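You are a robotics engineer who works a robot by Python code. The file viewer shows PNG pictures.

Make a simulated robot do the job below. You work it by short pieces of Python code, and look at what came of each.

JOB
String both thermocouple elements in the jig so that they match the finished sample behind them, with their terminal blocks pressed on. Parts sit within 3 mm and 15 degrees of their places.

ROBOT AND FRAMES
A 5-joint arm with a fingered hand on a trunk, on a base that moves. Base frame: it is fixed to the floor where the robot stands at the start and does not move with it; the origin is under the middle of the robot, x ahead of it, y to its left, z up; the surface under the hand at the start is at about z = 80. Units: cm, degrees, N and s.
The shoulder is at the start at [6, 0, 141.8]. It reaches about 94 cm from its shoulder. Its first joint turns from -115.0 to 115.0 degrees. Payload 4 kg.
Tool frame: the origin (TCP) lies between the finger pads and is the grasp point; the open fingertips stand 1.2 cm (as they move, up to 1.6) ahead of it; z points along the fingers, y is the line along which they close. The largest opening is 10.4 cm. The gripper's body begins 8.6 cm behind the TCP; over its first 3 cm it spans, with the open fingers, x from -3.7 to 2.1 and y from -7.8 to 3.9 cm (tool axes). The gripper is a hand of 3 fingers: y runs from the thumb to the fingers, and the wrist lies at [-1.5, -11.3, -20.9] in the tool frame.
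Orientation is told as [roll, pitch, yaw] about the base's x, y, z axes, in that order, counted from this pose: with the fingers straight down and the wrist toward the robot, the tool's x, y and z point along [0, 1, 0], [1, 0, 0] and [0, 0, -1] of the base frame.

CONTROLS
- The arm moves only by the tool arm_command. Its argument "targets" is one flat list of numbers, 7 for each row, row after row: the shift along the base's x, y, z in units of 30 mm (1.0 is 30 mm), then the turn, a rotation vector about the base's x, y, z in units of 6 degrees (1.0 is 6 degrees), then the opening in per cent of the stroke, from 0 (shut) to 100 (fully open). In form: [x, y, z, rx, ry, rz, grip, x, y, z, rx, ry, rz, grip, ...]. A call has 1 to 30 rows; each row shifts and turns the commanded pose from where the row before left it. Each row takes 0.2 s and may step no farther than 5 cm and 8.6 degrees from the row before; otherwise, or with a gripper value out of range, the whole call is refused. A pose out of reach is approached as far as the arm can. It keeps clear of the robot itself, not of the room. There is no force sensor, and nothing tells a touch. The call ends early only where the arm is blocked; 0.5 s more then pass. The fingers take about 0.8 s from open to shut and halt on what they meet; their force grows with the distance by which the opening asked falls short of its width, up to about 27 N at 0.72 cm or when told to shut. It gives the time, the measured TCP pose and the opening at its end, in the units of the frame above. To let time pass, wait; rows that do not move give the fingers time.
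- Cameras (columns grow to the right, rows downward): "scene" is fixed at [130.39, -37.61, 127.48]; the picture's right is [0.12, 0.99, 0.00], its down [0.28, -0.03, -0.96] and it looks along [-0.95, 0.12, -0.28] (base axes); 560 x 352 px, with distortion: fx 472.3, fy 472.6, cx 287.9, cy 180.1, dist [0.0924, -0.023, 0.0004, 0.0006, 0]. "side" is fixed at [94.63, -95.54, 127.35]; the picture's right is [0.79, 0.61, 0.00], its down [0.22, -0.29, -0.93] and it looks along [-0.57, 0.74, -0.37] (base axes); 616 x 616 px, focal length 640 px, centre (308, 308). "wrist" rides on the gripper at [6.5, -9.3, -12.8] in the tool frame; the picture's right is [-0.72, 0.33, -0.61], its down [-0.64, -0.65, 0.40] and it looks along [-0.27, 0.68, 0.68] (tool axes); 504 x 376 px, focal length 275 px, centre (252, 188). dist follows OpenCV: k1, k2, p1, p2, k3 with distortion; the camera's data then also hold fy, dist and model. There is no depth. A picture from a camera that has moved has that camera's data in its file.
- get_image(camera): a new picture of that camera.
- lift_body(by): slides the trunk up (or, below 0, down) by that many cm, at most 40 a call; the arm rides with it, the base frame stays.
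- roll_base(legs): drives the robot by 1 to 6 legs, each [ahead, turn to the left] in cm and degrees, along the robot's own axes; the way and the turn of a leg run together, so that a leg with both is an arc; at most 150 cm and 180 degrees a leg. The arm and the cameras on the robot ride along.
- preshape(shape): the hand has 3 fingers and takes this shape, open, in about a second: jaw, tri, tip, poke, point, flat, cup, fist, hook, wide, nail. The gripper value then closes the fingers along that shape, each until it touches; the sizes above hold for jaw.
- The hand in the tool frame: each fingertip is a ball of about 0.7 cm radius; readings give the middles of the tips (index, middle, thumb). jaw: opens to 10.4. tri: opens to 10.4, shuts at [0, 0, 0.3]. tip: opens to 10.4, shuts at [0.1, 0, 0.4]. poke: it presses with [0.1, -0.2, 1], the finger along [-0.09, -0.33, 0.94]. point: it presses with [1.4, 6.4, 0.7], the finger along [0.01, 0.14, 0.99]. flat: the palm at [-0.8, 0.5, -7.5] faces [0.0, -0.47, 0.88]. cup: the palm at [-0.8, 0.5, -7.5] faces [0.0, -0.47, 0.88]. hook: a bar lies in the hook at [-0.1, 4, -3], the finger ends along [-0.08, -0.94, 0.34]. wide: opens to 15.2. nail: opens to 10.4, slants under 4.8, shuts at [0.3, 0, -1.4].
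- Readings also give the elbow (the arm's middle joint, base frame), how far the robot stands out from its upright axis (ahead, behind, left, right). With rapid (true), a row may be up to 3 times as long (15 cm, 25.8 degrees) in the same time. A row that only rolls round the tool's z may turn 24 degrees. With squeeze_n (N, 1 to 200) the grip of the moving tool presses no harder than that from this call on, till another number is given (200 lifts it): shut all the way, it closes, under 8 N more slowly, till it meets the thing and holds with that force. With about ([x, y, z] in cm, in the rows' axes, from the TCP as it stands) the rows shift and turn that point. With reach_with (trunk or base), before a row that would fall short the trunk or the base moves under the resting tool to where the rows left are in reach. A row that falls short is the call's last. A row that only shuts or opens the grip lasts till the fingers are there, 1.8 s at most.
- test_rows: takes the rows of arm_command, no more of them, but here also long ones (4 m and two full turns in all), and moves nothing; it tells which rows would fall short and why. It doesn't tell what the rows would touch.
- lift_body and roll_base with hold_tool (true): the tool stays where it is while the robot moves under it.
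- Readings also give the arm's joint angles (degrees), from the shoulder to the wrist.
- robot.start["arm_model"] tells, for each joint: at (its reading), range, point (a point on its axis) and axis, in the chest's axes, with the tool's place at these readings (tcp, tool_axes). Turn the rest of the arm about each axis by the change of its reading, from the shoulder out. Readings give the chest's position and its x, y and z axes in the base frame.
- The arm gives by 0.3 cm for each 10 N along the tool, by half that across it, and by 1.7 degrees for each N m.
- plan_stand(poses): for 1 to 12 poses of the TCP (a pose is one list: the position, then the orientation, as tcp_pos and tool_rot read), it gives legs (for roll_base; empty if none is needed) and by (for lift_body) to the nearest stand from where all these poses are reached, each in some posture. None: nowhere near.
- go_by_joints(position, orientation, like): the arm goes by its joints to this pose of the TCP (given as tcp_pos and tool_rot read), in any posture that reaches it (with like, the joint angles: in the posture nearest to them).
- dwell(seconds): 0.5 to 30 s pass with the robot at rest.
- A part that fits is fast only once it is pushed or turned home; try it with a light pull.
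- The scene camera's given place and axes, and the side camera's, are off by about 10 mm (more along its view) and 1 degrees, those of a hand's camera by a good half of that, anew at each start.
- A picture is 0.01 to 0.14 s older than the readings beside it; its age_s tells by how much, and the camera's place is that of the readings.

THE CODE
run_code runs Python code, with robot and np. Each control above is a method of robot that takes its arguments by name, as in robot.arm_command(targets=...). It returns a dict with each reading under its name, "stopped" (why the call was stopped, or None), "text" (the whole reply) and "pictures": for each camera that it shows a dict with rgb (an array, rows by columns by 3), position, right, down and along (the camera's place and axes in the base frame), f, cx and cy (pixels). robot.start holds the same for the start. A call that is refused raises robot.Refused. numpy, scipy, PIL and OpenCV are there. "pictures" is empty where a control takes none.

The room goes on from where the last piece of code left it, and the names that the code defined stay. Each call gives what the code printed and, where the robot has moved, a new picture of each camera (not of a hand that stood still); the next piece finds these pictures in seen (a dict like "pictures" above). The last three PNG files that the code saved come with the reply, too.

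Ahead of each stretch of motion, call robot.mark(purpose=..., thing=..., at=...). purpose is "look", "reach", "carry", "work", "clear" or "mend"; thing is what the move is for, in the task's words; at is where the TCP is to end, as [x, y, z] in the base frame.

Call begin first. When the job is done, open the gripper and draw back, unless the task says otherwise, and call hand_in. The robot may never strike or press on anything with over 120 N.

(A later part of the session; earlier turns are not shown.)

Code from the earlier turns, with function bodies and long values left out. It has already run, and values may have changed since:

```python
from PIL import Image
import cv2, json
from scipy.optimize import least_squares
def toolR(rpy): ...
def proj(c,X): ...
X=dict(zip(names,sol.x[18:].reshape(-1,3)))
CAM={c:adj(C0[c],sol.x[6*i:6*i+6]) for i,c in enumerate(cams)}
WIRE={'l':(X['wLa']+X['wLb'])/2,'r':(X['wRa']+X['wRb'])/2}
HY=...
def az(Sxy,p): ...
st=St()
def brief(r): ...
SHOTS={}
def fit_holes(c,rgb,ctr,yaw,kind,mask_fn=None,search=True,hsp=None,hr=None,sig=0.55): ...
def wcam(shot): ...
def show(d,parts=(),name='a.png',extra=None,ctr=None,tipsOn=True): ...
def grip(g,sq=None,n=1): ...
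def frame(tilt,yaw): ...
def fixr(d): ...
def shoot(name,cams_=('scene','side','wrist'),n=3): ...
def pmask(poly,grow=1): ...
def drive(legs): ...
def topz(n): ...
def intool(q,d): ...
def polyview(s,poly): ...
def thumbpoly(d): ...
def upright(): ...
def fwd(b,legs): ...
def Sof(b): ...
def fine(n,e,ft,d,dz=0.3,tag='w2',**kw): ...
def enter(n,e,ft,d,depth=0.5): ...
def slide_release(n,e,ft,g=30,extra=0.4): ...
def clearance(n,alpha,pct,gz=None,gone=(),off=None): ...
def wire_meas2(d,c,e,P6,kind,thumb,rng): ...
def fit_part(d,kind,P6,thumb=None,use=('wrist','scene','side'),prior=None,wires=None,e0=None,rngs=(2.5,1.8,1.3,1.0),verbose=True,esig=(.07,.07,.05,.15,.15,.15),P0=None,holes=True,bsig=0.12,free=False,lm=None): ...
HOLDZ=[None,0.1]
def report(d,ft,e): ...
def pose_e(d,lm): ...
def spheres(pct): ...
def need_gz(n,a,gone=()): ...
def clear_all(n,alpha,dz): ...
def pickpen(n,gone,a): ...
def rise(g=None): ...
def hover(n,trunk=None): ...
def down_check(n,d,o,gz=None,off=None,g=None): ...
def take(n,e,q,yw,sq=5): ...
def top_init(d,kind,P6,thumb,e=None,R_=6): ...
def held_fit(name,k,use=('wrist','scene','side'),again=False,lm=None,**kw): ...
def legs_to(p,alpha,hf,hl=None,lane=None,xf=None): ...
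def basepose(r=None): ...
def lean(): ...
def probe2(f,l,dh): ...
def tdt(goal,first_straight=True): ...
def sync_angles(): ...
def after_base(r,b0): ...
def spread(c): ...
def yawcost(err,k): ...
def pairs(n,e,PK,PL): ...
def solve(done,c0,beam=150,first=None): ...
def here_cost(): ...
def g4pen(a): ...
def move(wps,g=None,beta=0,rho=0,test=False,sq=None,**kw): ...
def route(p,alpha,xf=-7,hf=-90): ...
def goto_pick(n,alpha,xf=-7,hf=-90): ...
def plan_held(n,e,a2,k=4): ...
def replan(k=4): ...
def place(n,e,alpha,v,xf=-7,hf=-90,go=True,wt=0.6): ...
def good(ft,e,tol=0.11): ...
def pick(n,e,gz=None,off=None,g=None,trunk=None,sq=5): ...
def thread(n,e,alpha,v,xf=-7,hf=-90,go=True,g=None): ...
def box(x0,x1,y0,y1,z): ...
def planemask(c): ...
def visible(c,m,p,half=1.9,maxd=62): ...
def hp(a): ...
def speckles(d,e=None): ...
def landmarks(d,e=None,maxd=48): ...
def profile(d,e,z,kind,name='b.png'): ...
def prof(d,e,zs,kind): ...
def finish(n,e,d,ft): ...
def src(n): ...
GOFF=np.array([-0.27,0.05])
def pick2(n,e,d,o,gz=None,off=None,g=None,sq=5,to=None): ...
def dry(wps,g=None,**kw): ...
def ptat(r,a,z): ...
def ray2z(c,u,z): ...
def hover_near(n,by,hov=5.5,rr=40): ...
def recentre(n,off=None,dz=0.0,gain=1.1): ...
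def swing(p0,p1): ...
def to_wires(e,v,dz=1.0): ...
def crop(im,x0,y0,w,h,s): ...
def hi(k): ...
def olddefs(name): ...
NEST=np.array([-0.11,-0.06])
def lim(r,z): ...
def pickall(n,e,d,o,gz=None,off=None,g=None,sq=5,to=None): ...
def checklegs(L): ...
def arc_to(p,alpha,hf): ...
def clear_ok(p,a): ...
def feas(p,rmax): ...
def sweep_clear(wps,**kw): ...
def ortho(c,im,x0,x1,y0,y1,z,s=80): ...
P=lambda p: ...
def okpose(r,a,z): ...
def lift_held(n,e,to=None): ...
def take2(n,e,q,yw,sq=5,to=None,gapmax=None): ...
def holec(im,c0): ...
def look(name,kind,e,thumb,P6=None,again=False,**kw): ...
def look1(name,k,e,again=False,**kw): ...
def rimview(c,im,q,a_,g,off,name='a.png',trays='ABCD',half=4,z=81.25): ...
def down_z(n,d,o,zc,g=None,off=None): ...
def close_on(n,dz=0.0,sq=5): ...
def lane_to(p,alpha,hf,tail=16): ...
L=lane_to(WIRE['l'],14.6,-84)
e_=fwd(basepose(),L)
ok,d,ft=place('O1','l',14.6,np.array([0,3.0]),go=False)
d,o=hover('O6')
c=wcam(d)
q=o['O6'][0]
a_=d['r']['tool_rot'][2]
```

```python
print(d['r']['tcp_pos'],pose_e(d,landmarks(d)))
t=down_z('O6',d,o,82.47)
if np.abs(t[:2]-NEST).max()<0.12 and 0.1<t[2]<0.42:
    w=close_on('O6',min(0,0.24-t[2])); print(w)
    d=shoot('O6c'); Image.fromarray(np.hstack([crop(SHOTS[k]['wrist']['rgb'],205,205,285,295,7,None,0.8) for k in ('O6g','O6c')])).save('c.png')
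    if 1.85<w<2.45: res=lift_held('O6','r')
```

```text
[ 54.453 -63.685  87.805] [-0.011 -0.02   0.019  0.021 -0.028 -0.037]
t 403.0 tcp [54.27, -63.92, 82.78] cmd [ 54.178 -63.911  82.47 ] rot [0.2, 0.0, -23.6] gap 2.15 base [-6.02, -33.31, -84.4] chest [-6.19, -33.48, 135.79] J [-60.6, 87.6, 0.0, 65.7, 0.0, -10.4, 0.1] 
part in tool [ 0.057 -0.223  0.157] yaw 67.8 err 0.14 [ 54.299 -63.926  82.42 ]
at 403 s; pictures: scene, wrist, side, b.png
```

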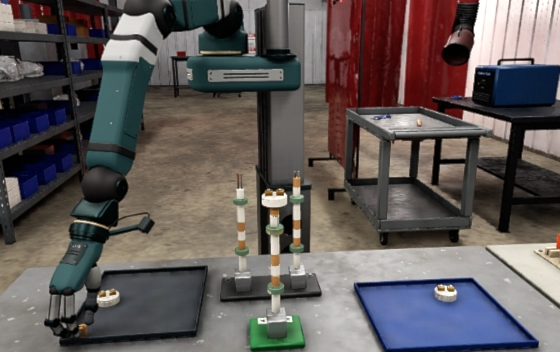

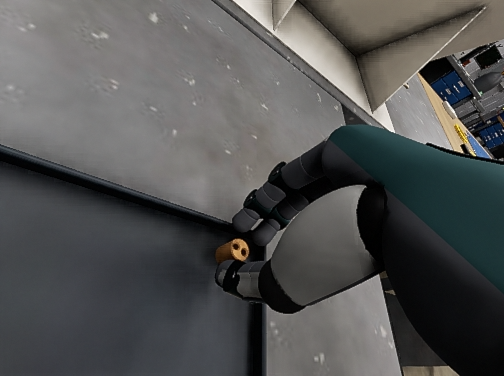

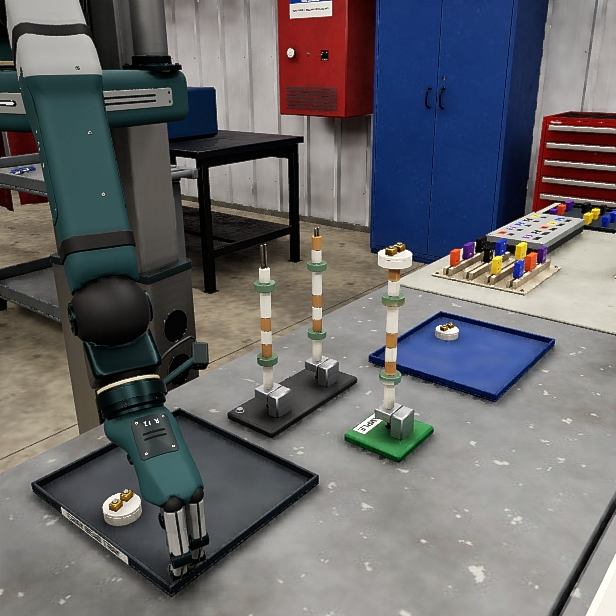

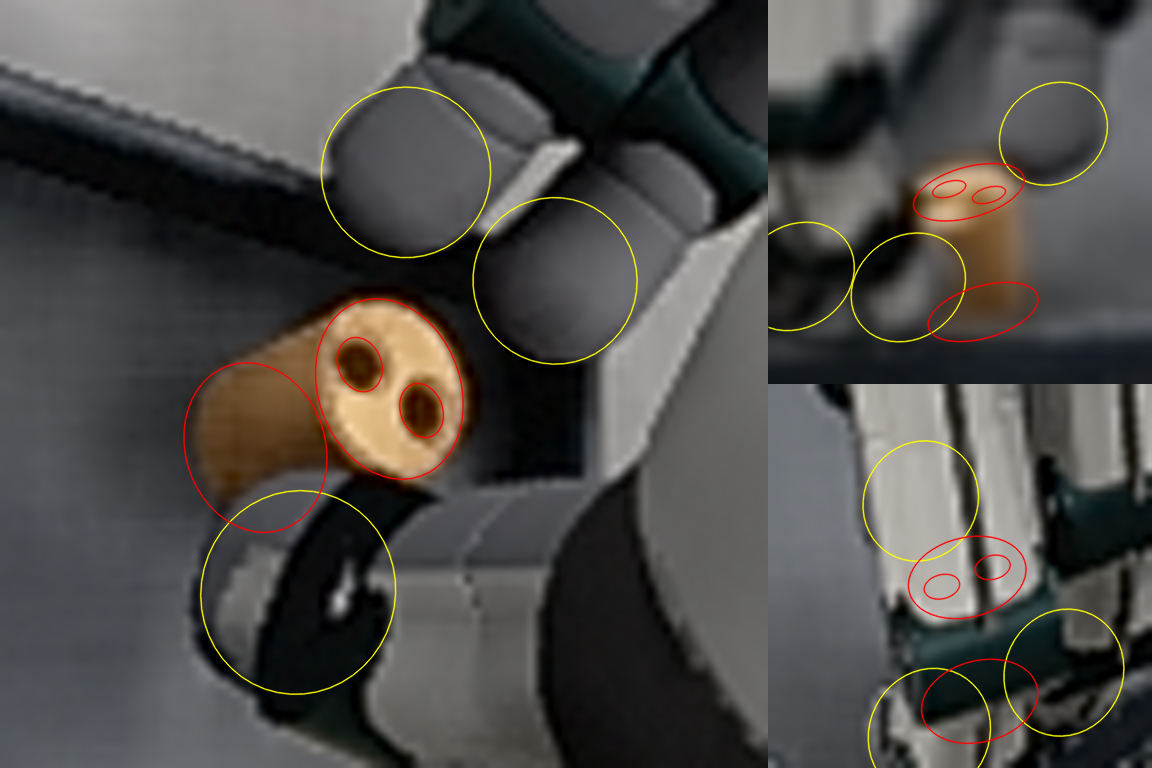

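```python
def handshift(k0,k1,pts=([-0.8,2.0,-9.5],[-1,-1.5,-13.5]),half=12):
    d0,d1=SHOTS[k0],SHOTS[k1]; A=[];b=[]; dp0=d1['r']['tcp_pos']-d0['r']['tcp_pos']
    for o_ in pts:
        P0=d0['r']['tcp_pos']+toolR(d0['r']['tool_rot'])@np.array(o_)
        for cn in ('scene','side'):
            c=CAM[cn]; f_=(P0-c['t']); f_/=np.linalg.norm(f_); Ps=P0-2.2*f_; ex=c['R'][:,0]; ey=np.cross(f_,ex); ey/=np.linalg.norm(ey); ex=np.cross(ey,f_)
            g_=np.arange(-2.5,2.5,0.04); G_=Ps+g_[None,:,None]*ex+g_[:,None,None]*ey
            def samp(dd,GG):
                uv=proj(c,GG.reshape(-1,3)).astype(np.float32); return cv2.remap(np.asarray(dd[cn]['rgb'],np.float32).mean(2),uv[:,0].reshape(GG.shape[:2]),uv[:,1].reshape(GG.shape[:2]),cv2.INTER_CUBIC)
            a0=samp(d0,G_)[20:-20,20:-20]; a1=samp(d1,G_+dp0); r_=cv2.matchTemplate(a1,a0,cv2.TM_CCOEFF_NORMED); i,j=np.unravel_index(r_.argmax(),r_.shape)
            print(cn,o_,(j-20)*0.04,(i-20)*0.04,round(float(r_.max()),2))
            if r_.max()>0.7: A+=[ex,ey]; b+=[(j-20)*0.04,(i-20)*0.04]
    x=np.linalg.lstsq(np.array(A),np.array(b),rcond=None)[0]; return d1['r']['tcp_pos']+x
print(handshift('O6h','O6g'), SHOTS['O6g']['r']['tcp_pos'], SHOTS['O6h']['r']['tcp_pos'])
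print(handshift('O1h','O1g'), SHOTS['O1g']['r']['tcp_pos'])
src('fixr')
Image.fromarray(np.hstack([crop(SHOTS['O6g']['side']['rgb'],150,530,220,600,10,None,0.6),crop(SHOTS['O6g']['scene']['rgb'],40,300,110,350,10,None,0.6).repeat(1,0)[:500].tolist()+np.zeros((200,700,3),np.uint8).tolist()]).astype(np.uint8)).save('a.png')
```

```text
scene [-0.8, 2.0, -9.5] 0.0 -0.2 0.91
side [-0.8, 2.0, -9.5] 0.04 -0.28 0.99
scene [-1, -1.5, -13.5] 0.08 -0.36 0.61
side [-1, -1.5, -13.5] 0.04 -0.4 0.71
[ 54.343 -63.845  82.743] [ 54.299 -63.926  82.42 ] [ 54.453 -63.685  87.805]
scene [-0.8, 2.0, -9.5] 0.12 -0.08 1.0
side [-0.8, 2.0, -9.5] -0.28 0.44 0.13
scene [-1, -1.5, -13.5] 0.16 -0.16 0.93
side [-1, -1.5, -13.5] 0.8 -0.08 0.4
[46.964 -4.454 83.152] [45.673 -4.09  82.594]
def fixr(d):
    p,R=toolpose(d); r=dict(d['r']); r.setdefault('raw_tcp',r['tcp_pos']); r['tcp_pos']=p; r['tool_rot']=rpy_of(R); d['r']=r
at 403 s; pictures: a.png
```

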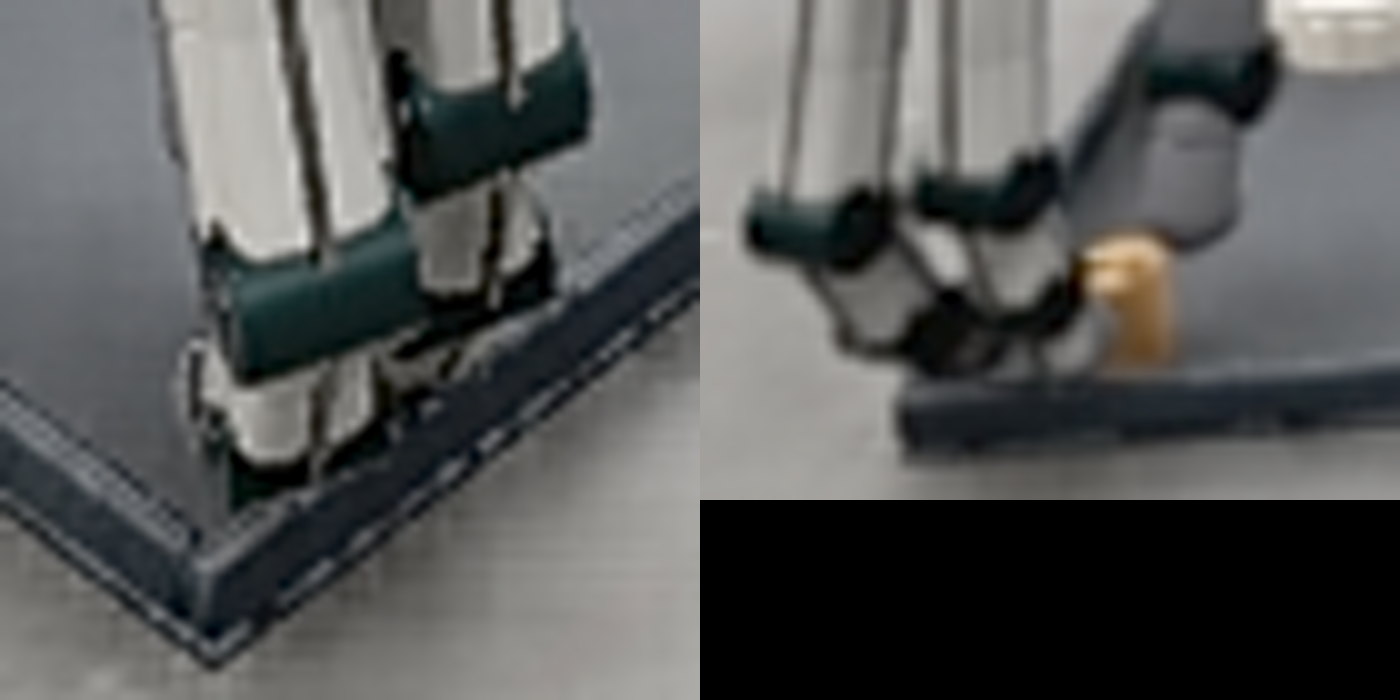

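```python
print(st.r['fingertips'])
grip(16,10)
n='O6'; q=st.last[1]
d=shoot('O6g2'); q,yw,e=fit_holes(wcam(d),d['wrist']['rgb'],np.r_[q[:2],topz(n)],HY[n],n[0],mask_fn=pmask(thumbpoly(d))); t=intool(q,d)
print('part in tool',t,'yaw',round(yw,1),'err',round(e,2),d['r']['tcp_pos']); show(d,[(q,yw,n[0])],ctr=q+[0,0,1],name='b.png')
print(handshift('O6h','O6g2',pts=([-0.8,2.0,-9.5],)))
```

```text
[[0.61, 1.65, 0.36], [-1.08, 1.78, 0.38], [0.02, -1.96, 0.31]]
t 404.1 tcp [54.23, -63.8, 82.53] cmd [ 54.178 -63.911  82.47 ] rot [0.2, 0.1, -23.6] gap 1.54 base [-6.02, -33.31, -84.4] chest [-6.16, -33.49, 135.78] J [-60.6, 87.7, 0.0, 65.8, 0.0, -10.5, 0.1] 
[[0.57, 1.31, 0.27], [-1.04, 1.43, 0.32], [0.03, -1.26, 0.16]]
part in tool [-0.165  0.167  0.182] yaw 71.5 err 0.17 [ 54.223 -63.909  82.447]
scene [-0.8, 2.0, -9.5] 0.08 -0.04 0.91
side [-0.8, 2.0, -9.5] 0.08 -0.2 0.99
[ 54.244 -63.784  82.557]
at 404 s; pictures: scene, wrist, side, b.png
```

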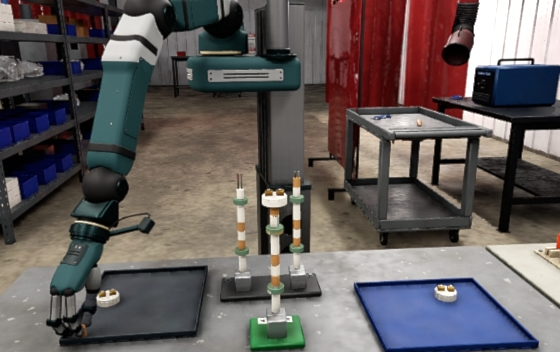

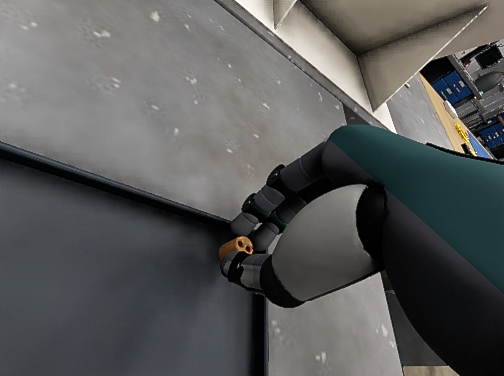

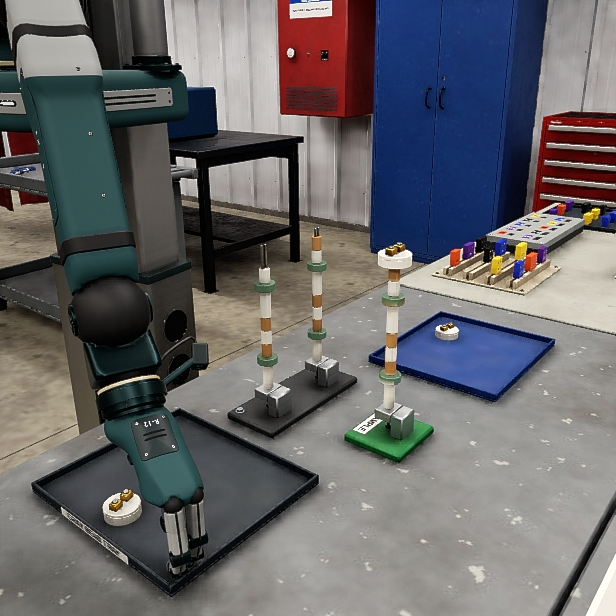

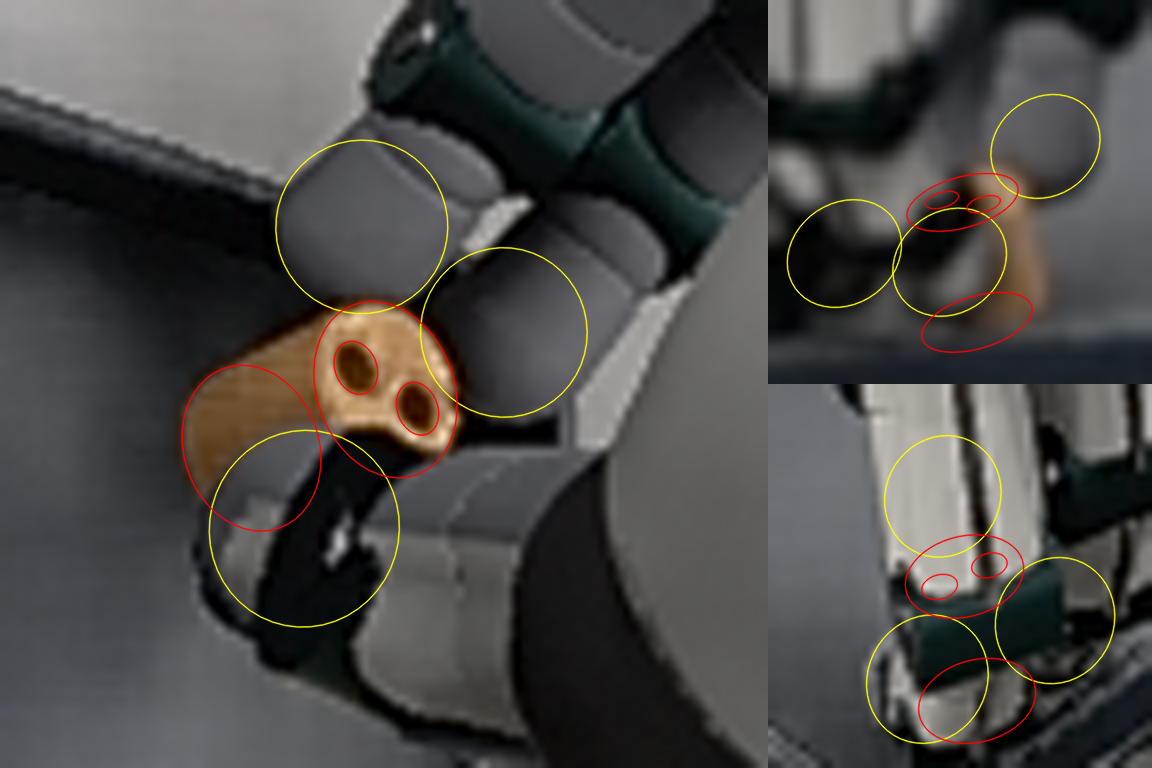

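```python
d0,q0,yw0=st.last; R=toolR(d0['r']['tool_rot'])
st.hold=(np.array([-0.1,-0.06,2.14]),R.T@frame((0,0),yw0))
r=grip(0,5,n=2); f_=np.array(r['fingertips']); w=f_[:2,1].mean()-f_[2,1]; print(w)
d=shoot('O6c'); Image.fromarray(np.vstack([np.hstack([crop(SHOTS[k]['wrist']['rgb'],210,215,280,285,7,None,0.8) for k in ('O6g','O6g2','O6c')]),np.hstack([crop(SHOTS[k]['scene']['rgb'],62,310,97,345,14,None,0.8) for k in ('O6h','O6g2','O6c')])])).save('c.png')
```

```text
t 404.9 tcp [54.26, -63.81, 82.53] cmd [ 54.178 -63.911  82.47 ] rot [0.2, 0.1, -23.6] gap 1.28 base [-6.02, -33.31, -84.4] chest [-6.15, -33.49, 135.78] J [-60.7, 87.7, 0.0, 65.8, 0.0, -10.5, 0.1] 
[[0.61, 1.19, 0.32], [-1.13, 1.3, 0.32], [-0.04, -1.17, 0.21]]
2.415
at 405 s; pictures: scene, wrist, side, c.png
```

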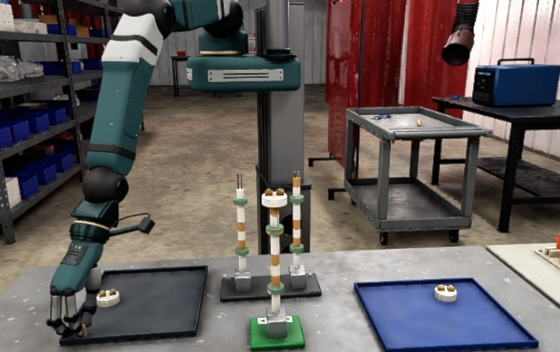

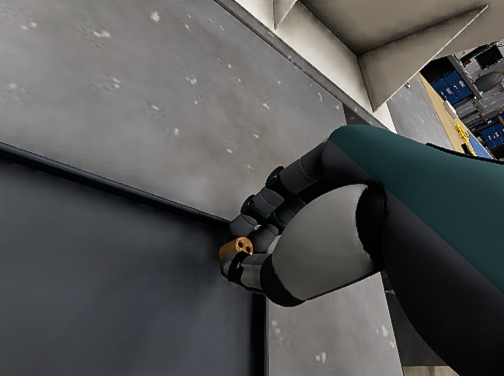

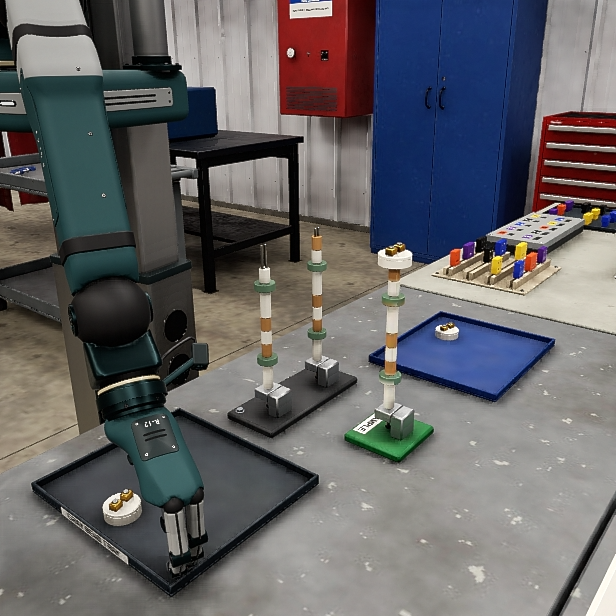

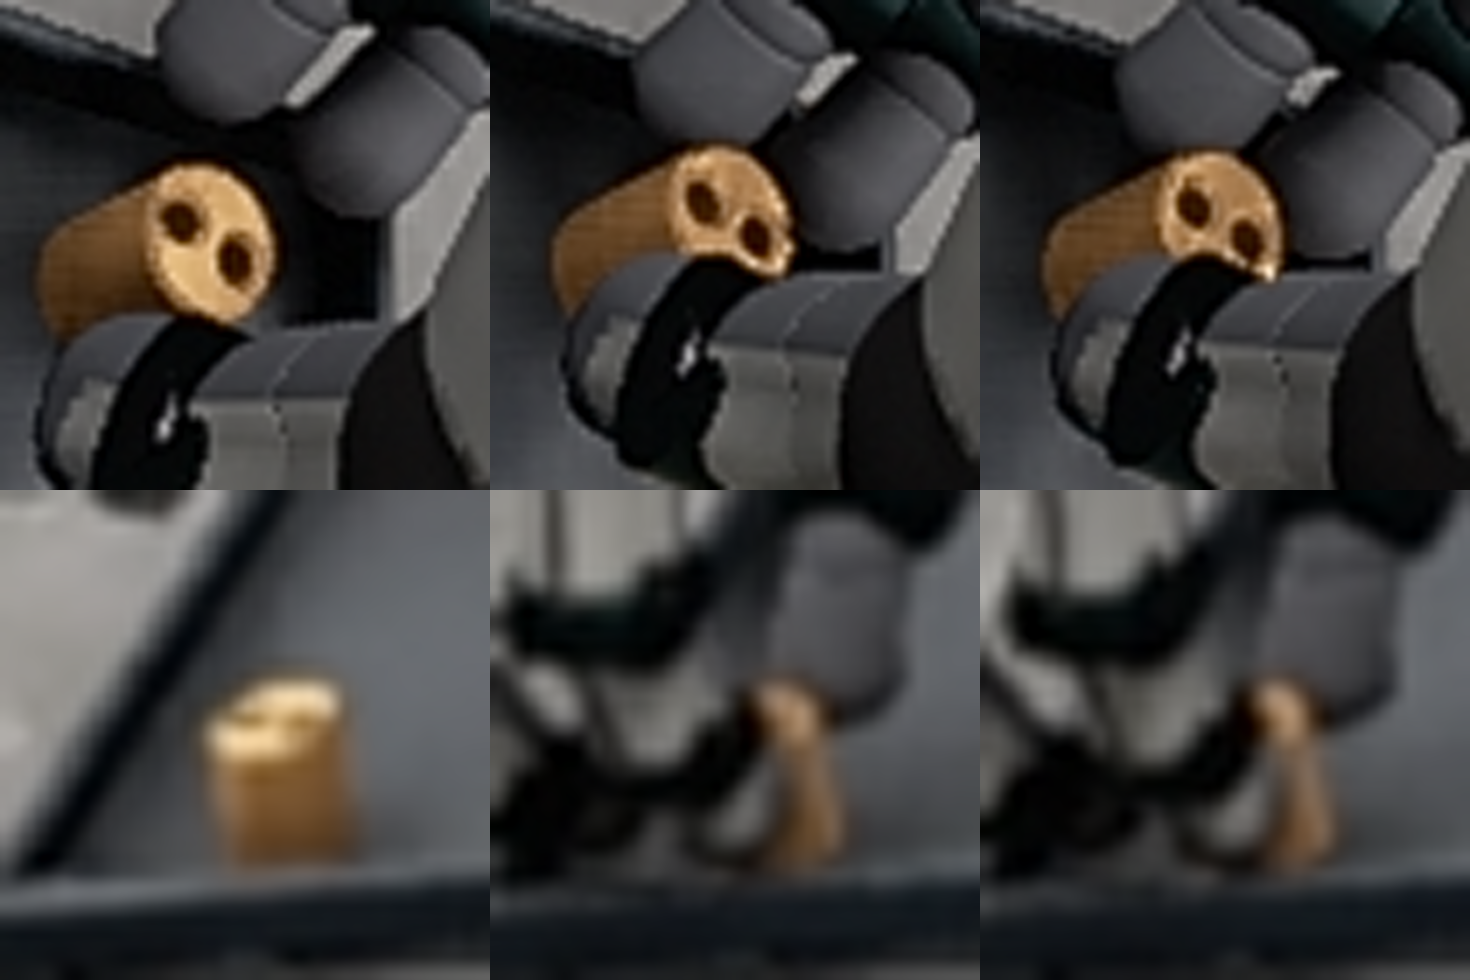

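```python
r=robot.dwell(seconds=0.6); print(r['finger_gap'],r['fingertips'],r['tcp_pos']); st.r=r
d=shoot('O6c2'); Image.fromarray(np.hstack([crop(SHOTS[k]['wrist']['rgb'],210,205,290,285,6,None,0.7) for k in ('O6c','O6c2','O1c')])).save('c.png')
```

```text
1.24 [[0.61, 1.19, 0.32], [-1.13, 1.3, 0.32], [-0.04, -1.17, 0.32]] [54.25, -63.8, 82.53]
at 406 s; pictures: scene, wrist, side, c.png
```

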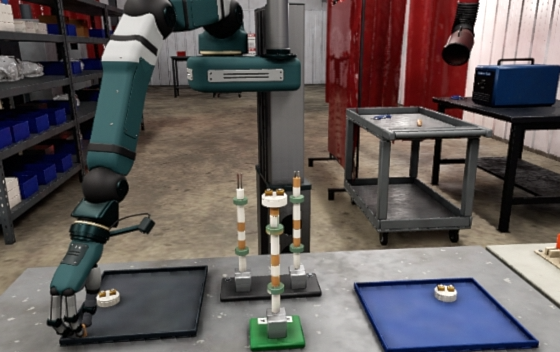

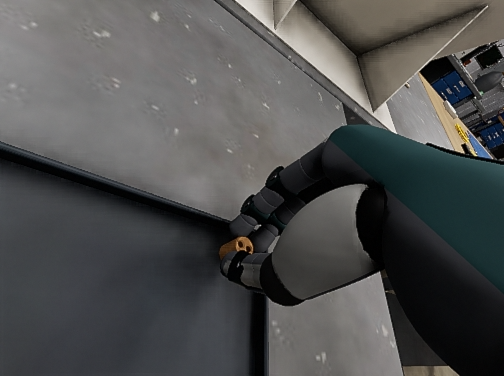

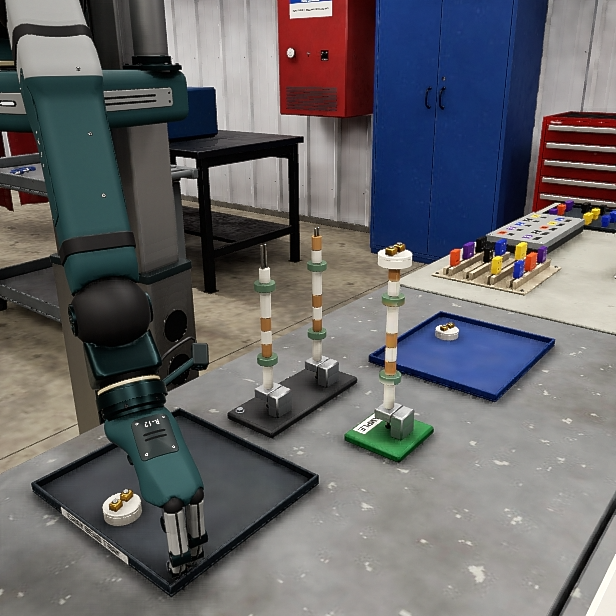

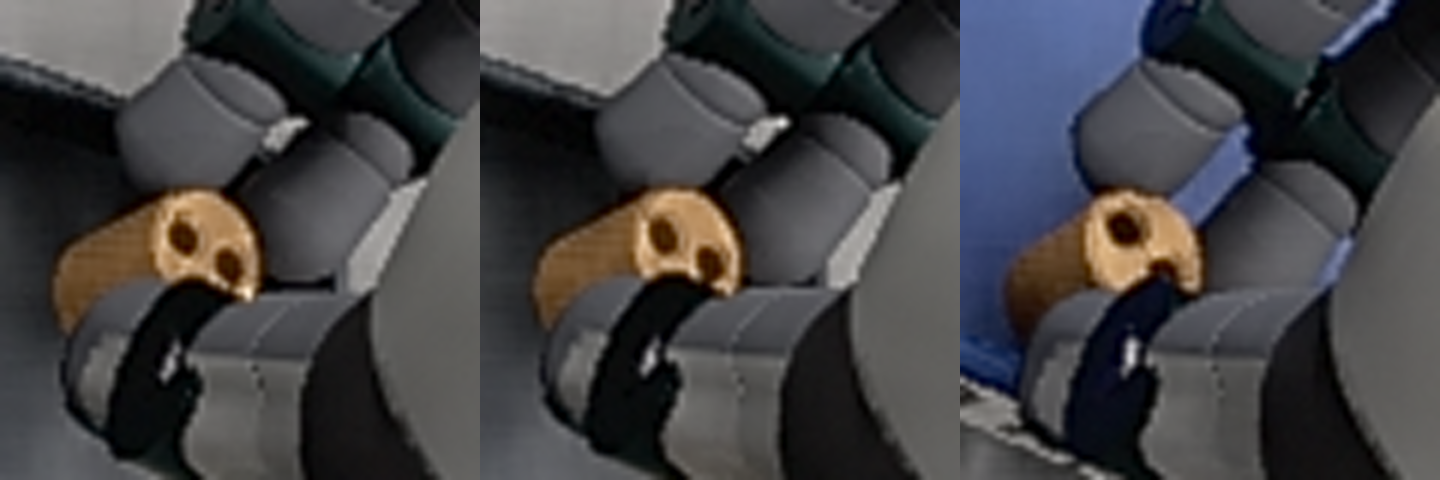

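```python
r=robot.arm_command(targets=[0,0,0.1/3,0,0,0,0]*2+[0,0,0,0,0,0,0]*3,squeeze_n=5); st.p=st.p+[0,0,0.2]; st.r=r; st.log.append(r['text']); brief(r); print(r['fingertips'])
d=shoot('O6c3'); Image.fromarray(np.vstack([np.hstack([crop(SHOTS[k]['wrist']['rgb'],210,215,280,285,7,None,0.8) for k in ('O6c2','O6c3','O1c')]),np.hstack([crop(SHOTS[k]['scene']['rgb'],62,310,97,345,14,None,0.8) for k in ('O6h','O6c2','O6c3')])])).save('c.png')
```

```text
t 406.6 tcp [54.33, -63.9, 82.65] cmd [ 54.178 -63.911  82.67 ] rot [0.2, 0.1, -23.6] gap 1.24 base [-6.02, -33.31, -84.4] chest [-6.15, -33.5, 135.78] J [-60.7, 87.4, 0.0, 66.1, 0.0, -10.5, 0.1] 
[[0.57, 1.21, 0.27], [-1.13, 1.3, 0.32], [-0.04, -1.17, 0.32]]
at 407 s; pictures: scene, wrist, side, c.png
```

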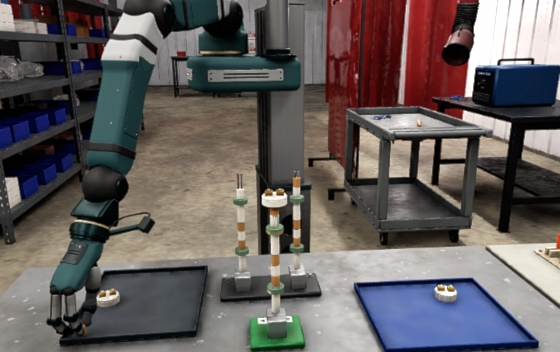

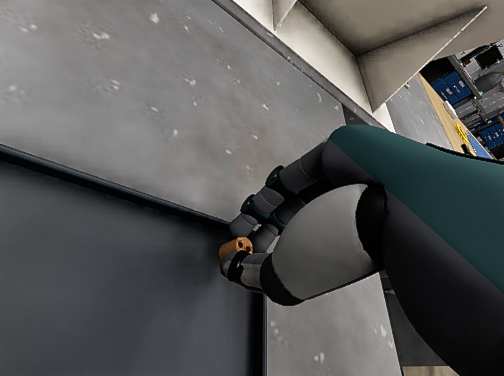

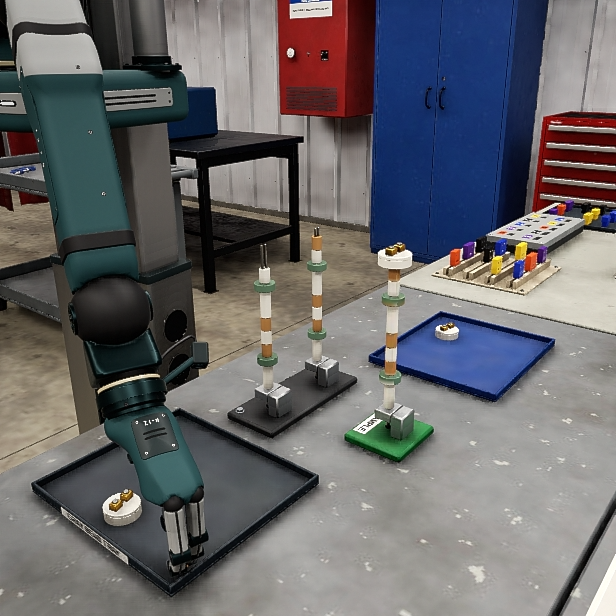

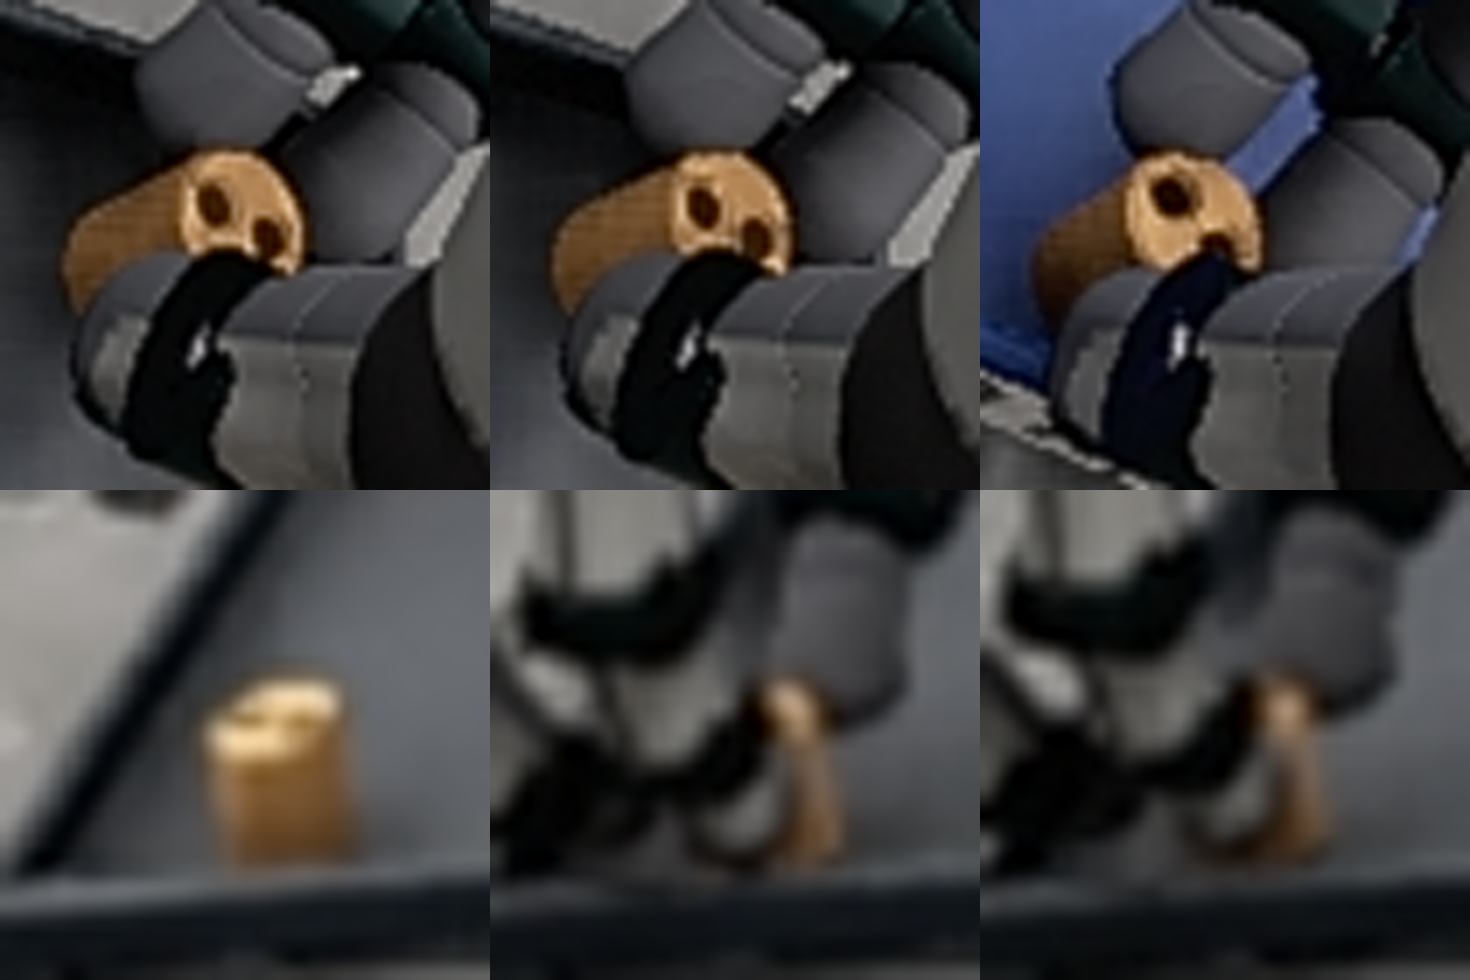

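```python
robot.mark(purpose='carry',thing='orange bead to the right element',at=[float(v) for v in WIRE['r']])
move([st.p+[0,0,1.2]],step=0.6); d=shoot('O6c4',n=2)
def patchshift(k0,k1,box=(232,234,256,250)):
    a=np.asarray(SHOTS[k0]['wrist']['rgb'],np.float32); b=np.asarray(SHOTS[k1]['wrist']['rgb'],np.float32); f=lambda im:cv2.resize(im[...,0]-im[...,2],None,fx=5,fy=5,interpolation=cv2.INTER_CUBIC)
    x0_,y0_,x1_,y1_=box; r_=cv2.matchTemplate(f(b[y0_-4:y1_+4,x0_-4:x1_+4]),f(a[y0_:y1_,x0_:x1_]),cv2.TM_CCOEFF_NORMED); i,j=np.unravel_index(r_.argmax(),r_.shape); return (j-20)/5,(i-20)/5,float(r_.max())
ps=patchshift('O6c2','O6c4'); print(ps,st.r['fingertips'])
if max(abs(ps[0]),abs(ps[1]))<=0.6 and ps[2]>0.9:
    res=lift_held('O6','r')
```

```text
t 407.8 tcp [54.26, -63.77, 83.81] cmd [ 54.178 -63.911  83.87 ] rot [0.2, 0.1, -23.6] gap 1.24 base [-6.02, -33.31, -84.4] chest [-6.15, -33.5, 135.78] J [-60.7, 85.4, 0.0, 68.2, 0.0, -10.6, 0.1] 
(np.float64(-0.2), np.float64(0.2), 0.9872166514396667) [[0.57, 1.21, 0.27], [-1.13, 1.3, 0.32], [-0.04, -1.17, 0.32]]
t 410.5 tcp [54.41, -63.86, 109.58] cmd [ 54.178 -63.911 109.64 ] rot [0.2, 0.1, -23.6] gap 1.17 base [-6.02, -33.31, -84.4] chest [-6.14, -33.51, 135.78] J [-60.7, 48.5, 0.0, 92.2, 0.0, 2.5, 0.1] 
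top shift [ 0.161 -0.309  0.   ] dyaw 8 score 1081
P6 [ 54.375 -64.097 107.52    1.563  -0.835  78.229] sd [0.019 0.013 0.025 0.596 0.589 1.942] e [-0.001  0.141  0.044 -0.092 -0.055 -0.067] n [92, 18, 25] None [6] {('scene', 'bot'): -0.16, ('side', 'side'): 0.26}
hold [-0.226  0.212  2.109] tilt [ 1.563 -0.835] yaw change in grip 10.4 needed bearing -13.1
upright [-0.087 -2.706] bearing -15.530000057865678
[(12.6, [-7.0, -19.0, -90.0], -15.0), (13.6, [-7.0, -20.0, -75.0], -14.6), (14.3, [-7.0, -21.0, -60.0], -14.5), (15.0, [-7.0, -22.0, -40.0], -15.4)]
B2 r [-7.0, -23.0, -90.0, -35.0] [-7.0, 19.0, -90.0, -47.0, 1.0]
B1 l [-7.0, 19.0, -90.0, -12.0] [-7.0, -20.0, -90.0, -1.0, -1.0]
at 410 s; pictures: scene, wrist, side, a.png
```

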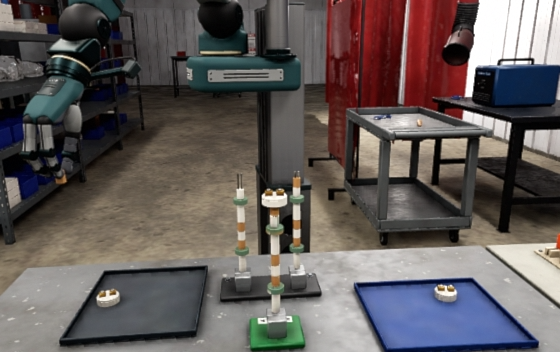

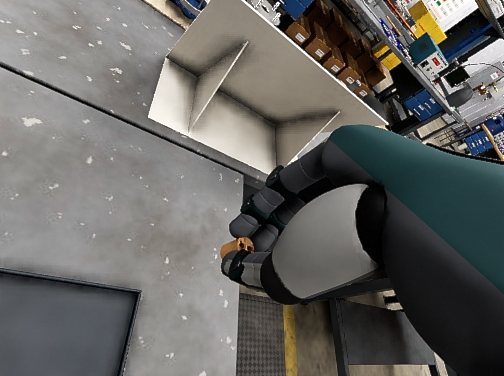

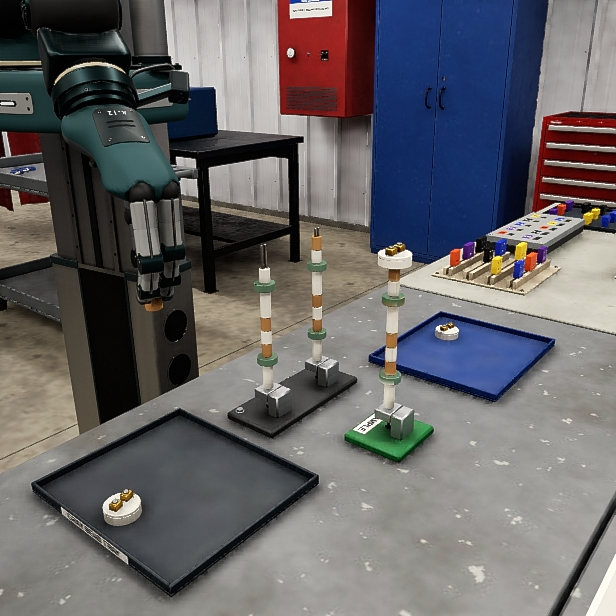

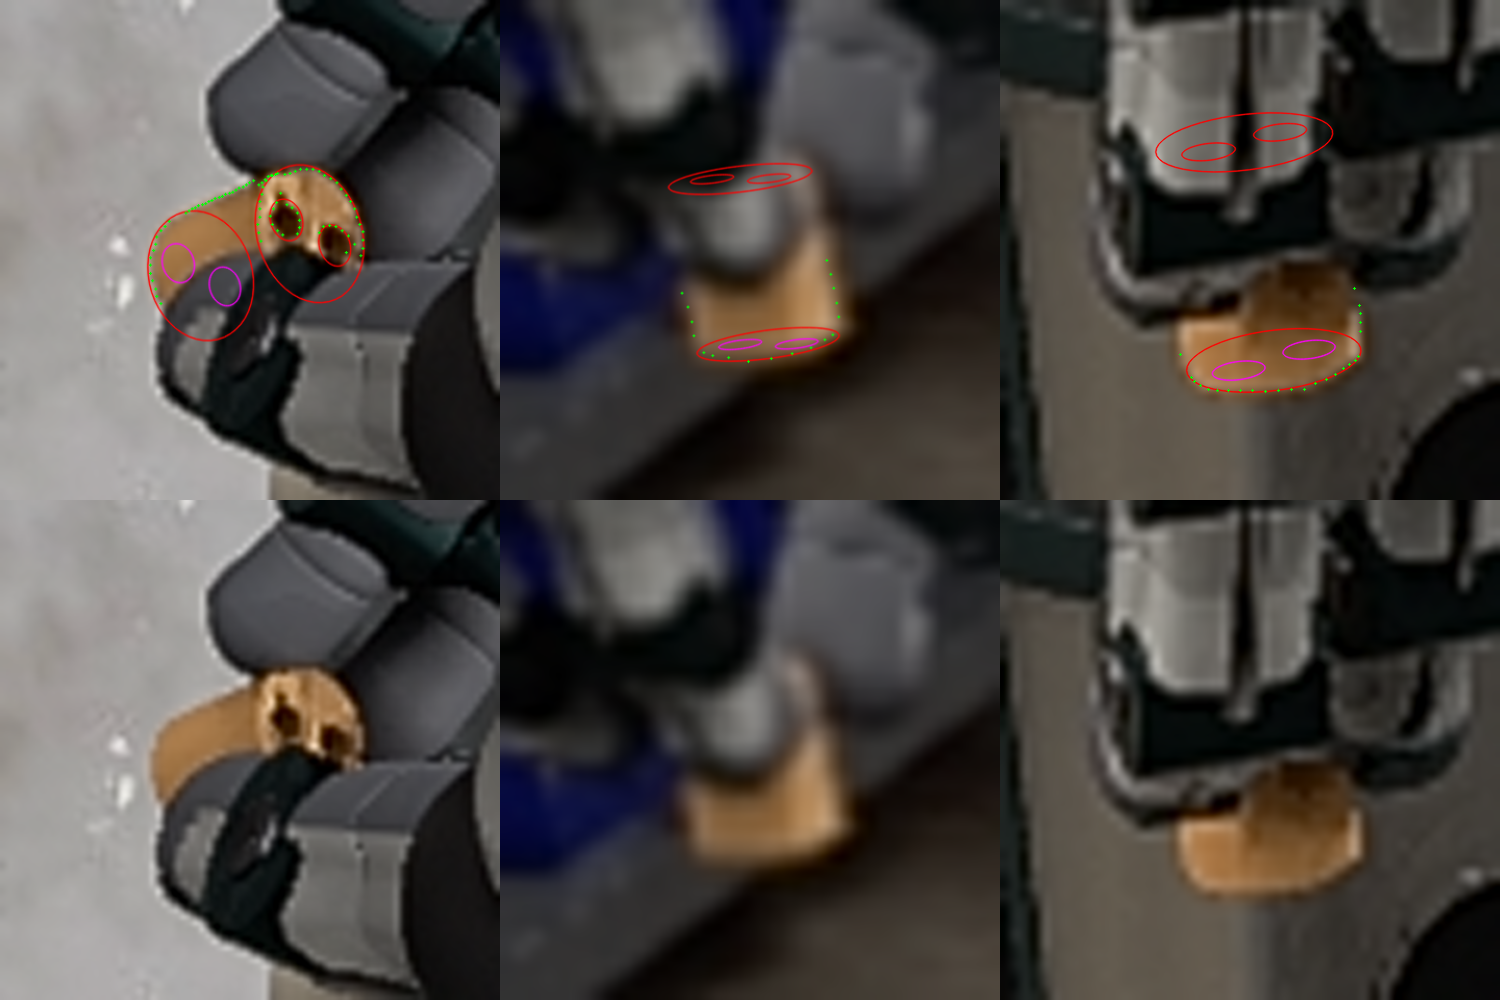

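```python
print([(a,g,clearance('B2',a,g,0.0,off=GOFF)['rim']) for a in (-30,-35,-37) for g in (48,45)])
L=arc_to(WIRE['r'],-11.3,-90); e_=fwd(basepose(),L); print(az(Sof(e_),X['B2']))
drive(L)
ok,d,ft=place('O6','r',-11.3,np.array([0,-1.0]),go=False); st.cur=(d,ft); print(ok,good(ft,'r'))
```

```text
[(-30, 48, 0.43), (-30, 45, 0.47), (-35, 48, 0.22), (-35, 45, 0.29), (-37, 48, 0.15), (-37, 45, 0.21)]
arc -11.2 -5.7 end [ -6.74  -22.357 -90.   ] (np.float64(-11.299999999998505), np.float64(49.383611894319685))
(np.float64(-35.696844368785996), np.float64(60.37475931602143))
t 412.0 tcp [50.45, -58.72, 109.61] cmd [ 50.45 -58.72 109.61] rot [0.0, 0.2, -29.4] gap 1.28 base [-6.49, -22.2, -90.2] chest [-6.6, -22.22, 135.84] J [-60.7, 48.4, 0.0, 92.2, 0.0, 2.5, 0.1] 
base [ -6.614 -22.302 -90.   ] lean [0.006 0.034]
beta,rho [-0.2   -0.046] rest [-0.024  0.014 -0.019]
t 414.8 tcp [41.96, -36.13, 107.92] cmd [ 41.794 -36.276 107.9  ] rot [-0.5, 0.1, -10.1] gap 1.01 base [-6.49, -22.2, -90.2] chest [-6.56, -22.35, 135.85] J [-79.1, 35.8, 0.0, 125.3, 0.0, -18.1, -0.9] 
bearing (np.float64(-11.203303552178303), np.float64(49.06002868900479))
P6 [ 41.883 -36.394 105.777   0.332   1.632  92.338] sd [0.033 0.032 0.035 0.542 0.662 1.35 ] e [-0.055  0.189 -0.074 -0.077  0.052 -0.043] n [81, 13, 21] 7 [5] {('scene', 'side'): -0.43}
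offset [-0.076  0.165  1.084] tilt [0.332 1.632] yaw err 3.6 hold [-0.291  0.098  2.117] was [-0.226  0.212  2.109]
cmd [ 41.822 -36.454 107.116] beta,rho [1.349 0.095] expect [ 41.958 -36.559 104.993   0.742   0.167  91.204]
t 416.2 tcp [41.88, -36.44, 107.08] cmd [ 41.822 -36.454 107.116] rot [0.1, -1.5, -11.3] gap 1.01 base [-6.49, -22.2, -90.2] chest [-6.56, -22.35, 135.85] J [-78.9, 37.3, 0.0, 126.1, 0.0, -21.9, 0.2] 
P6 [ 41.949 -36.568 104.997   0.223  -0.239  91.452] sd [0.036 0.035 0.036 0.542 0.653 1.279] e [ 0.024  0.046  0.002 -0.012  0.023 -0.022] n [81, 12, 21] 5 [3] {('scene', 'bot'): -0.15, ('scene', 'side'): -0.39, ('side', 'side'): 0.22}
offset [-0.01  -0.009  0.303] tilt [ 0.223 -0.239] yaw err 2.8 hold [-0.313  0.12   2.13 ] was [-0.291  0.098  2.117]
True True
at 416 s; pictures: scene, wrist, side, a.png
```

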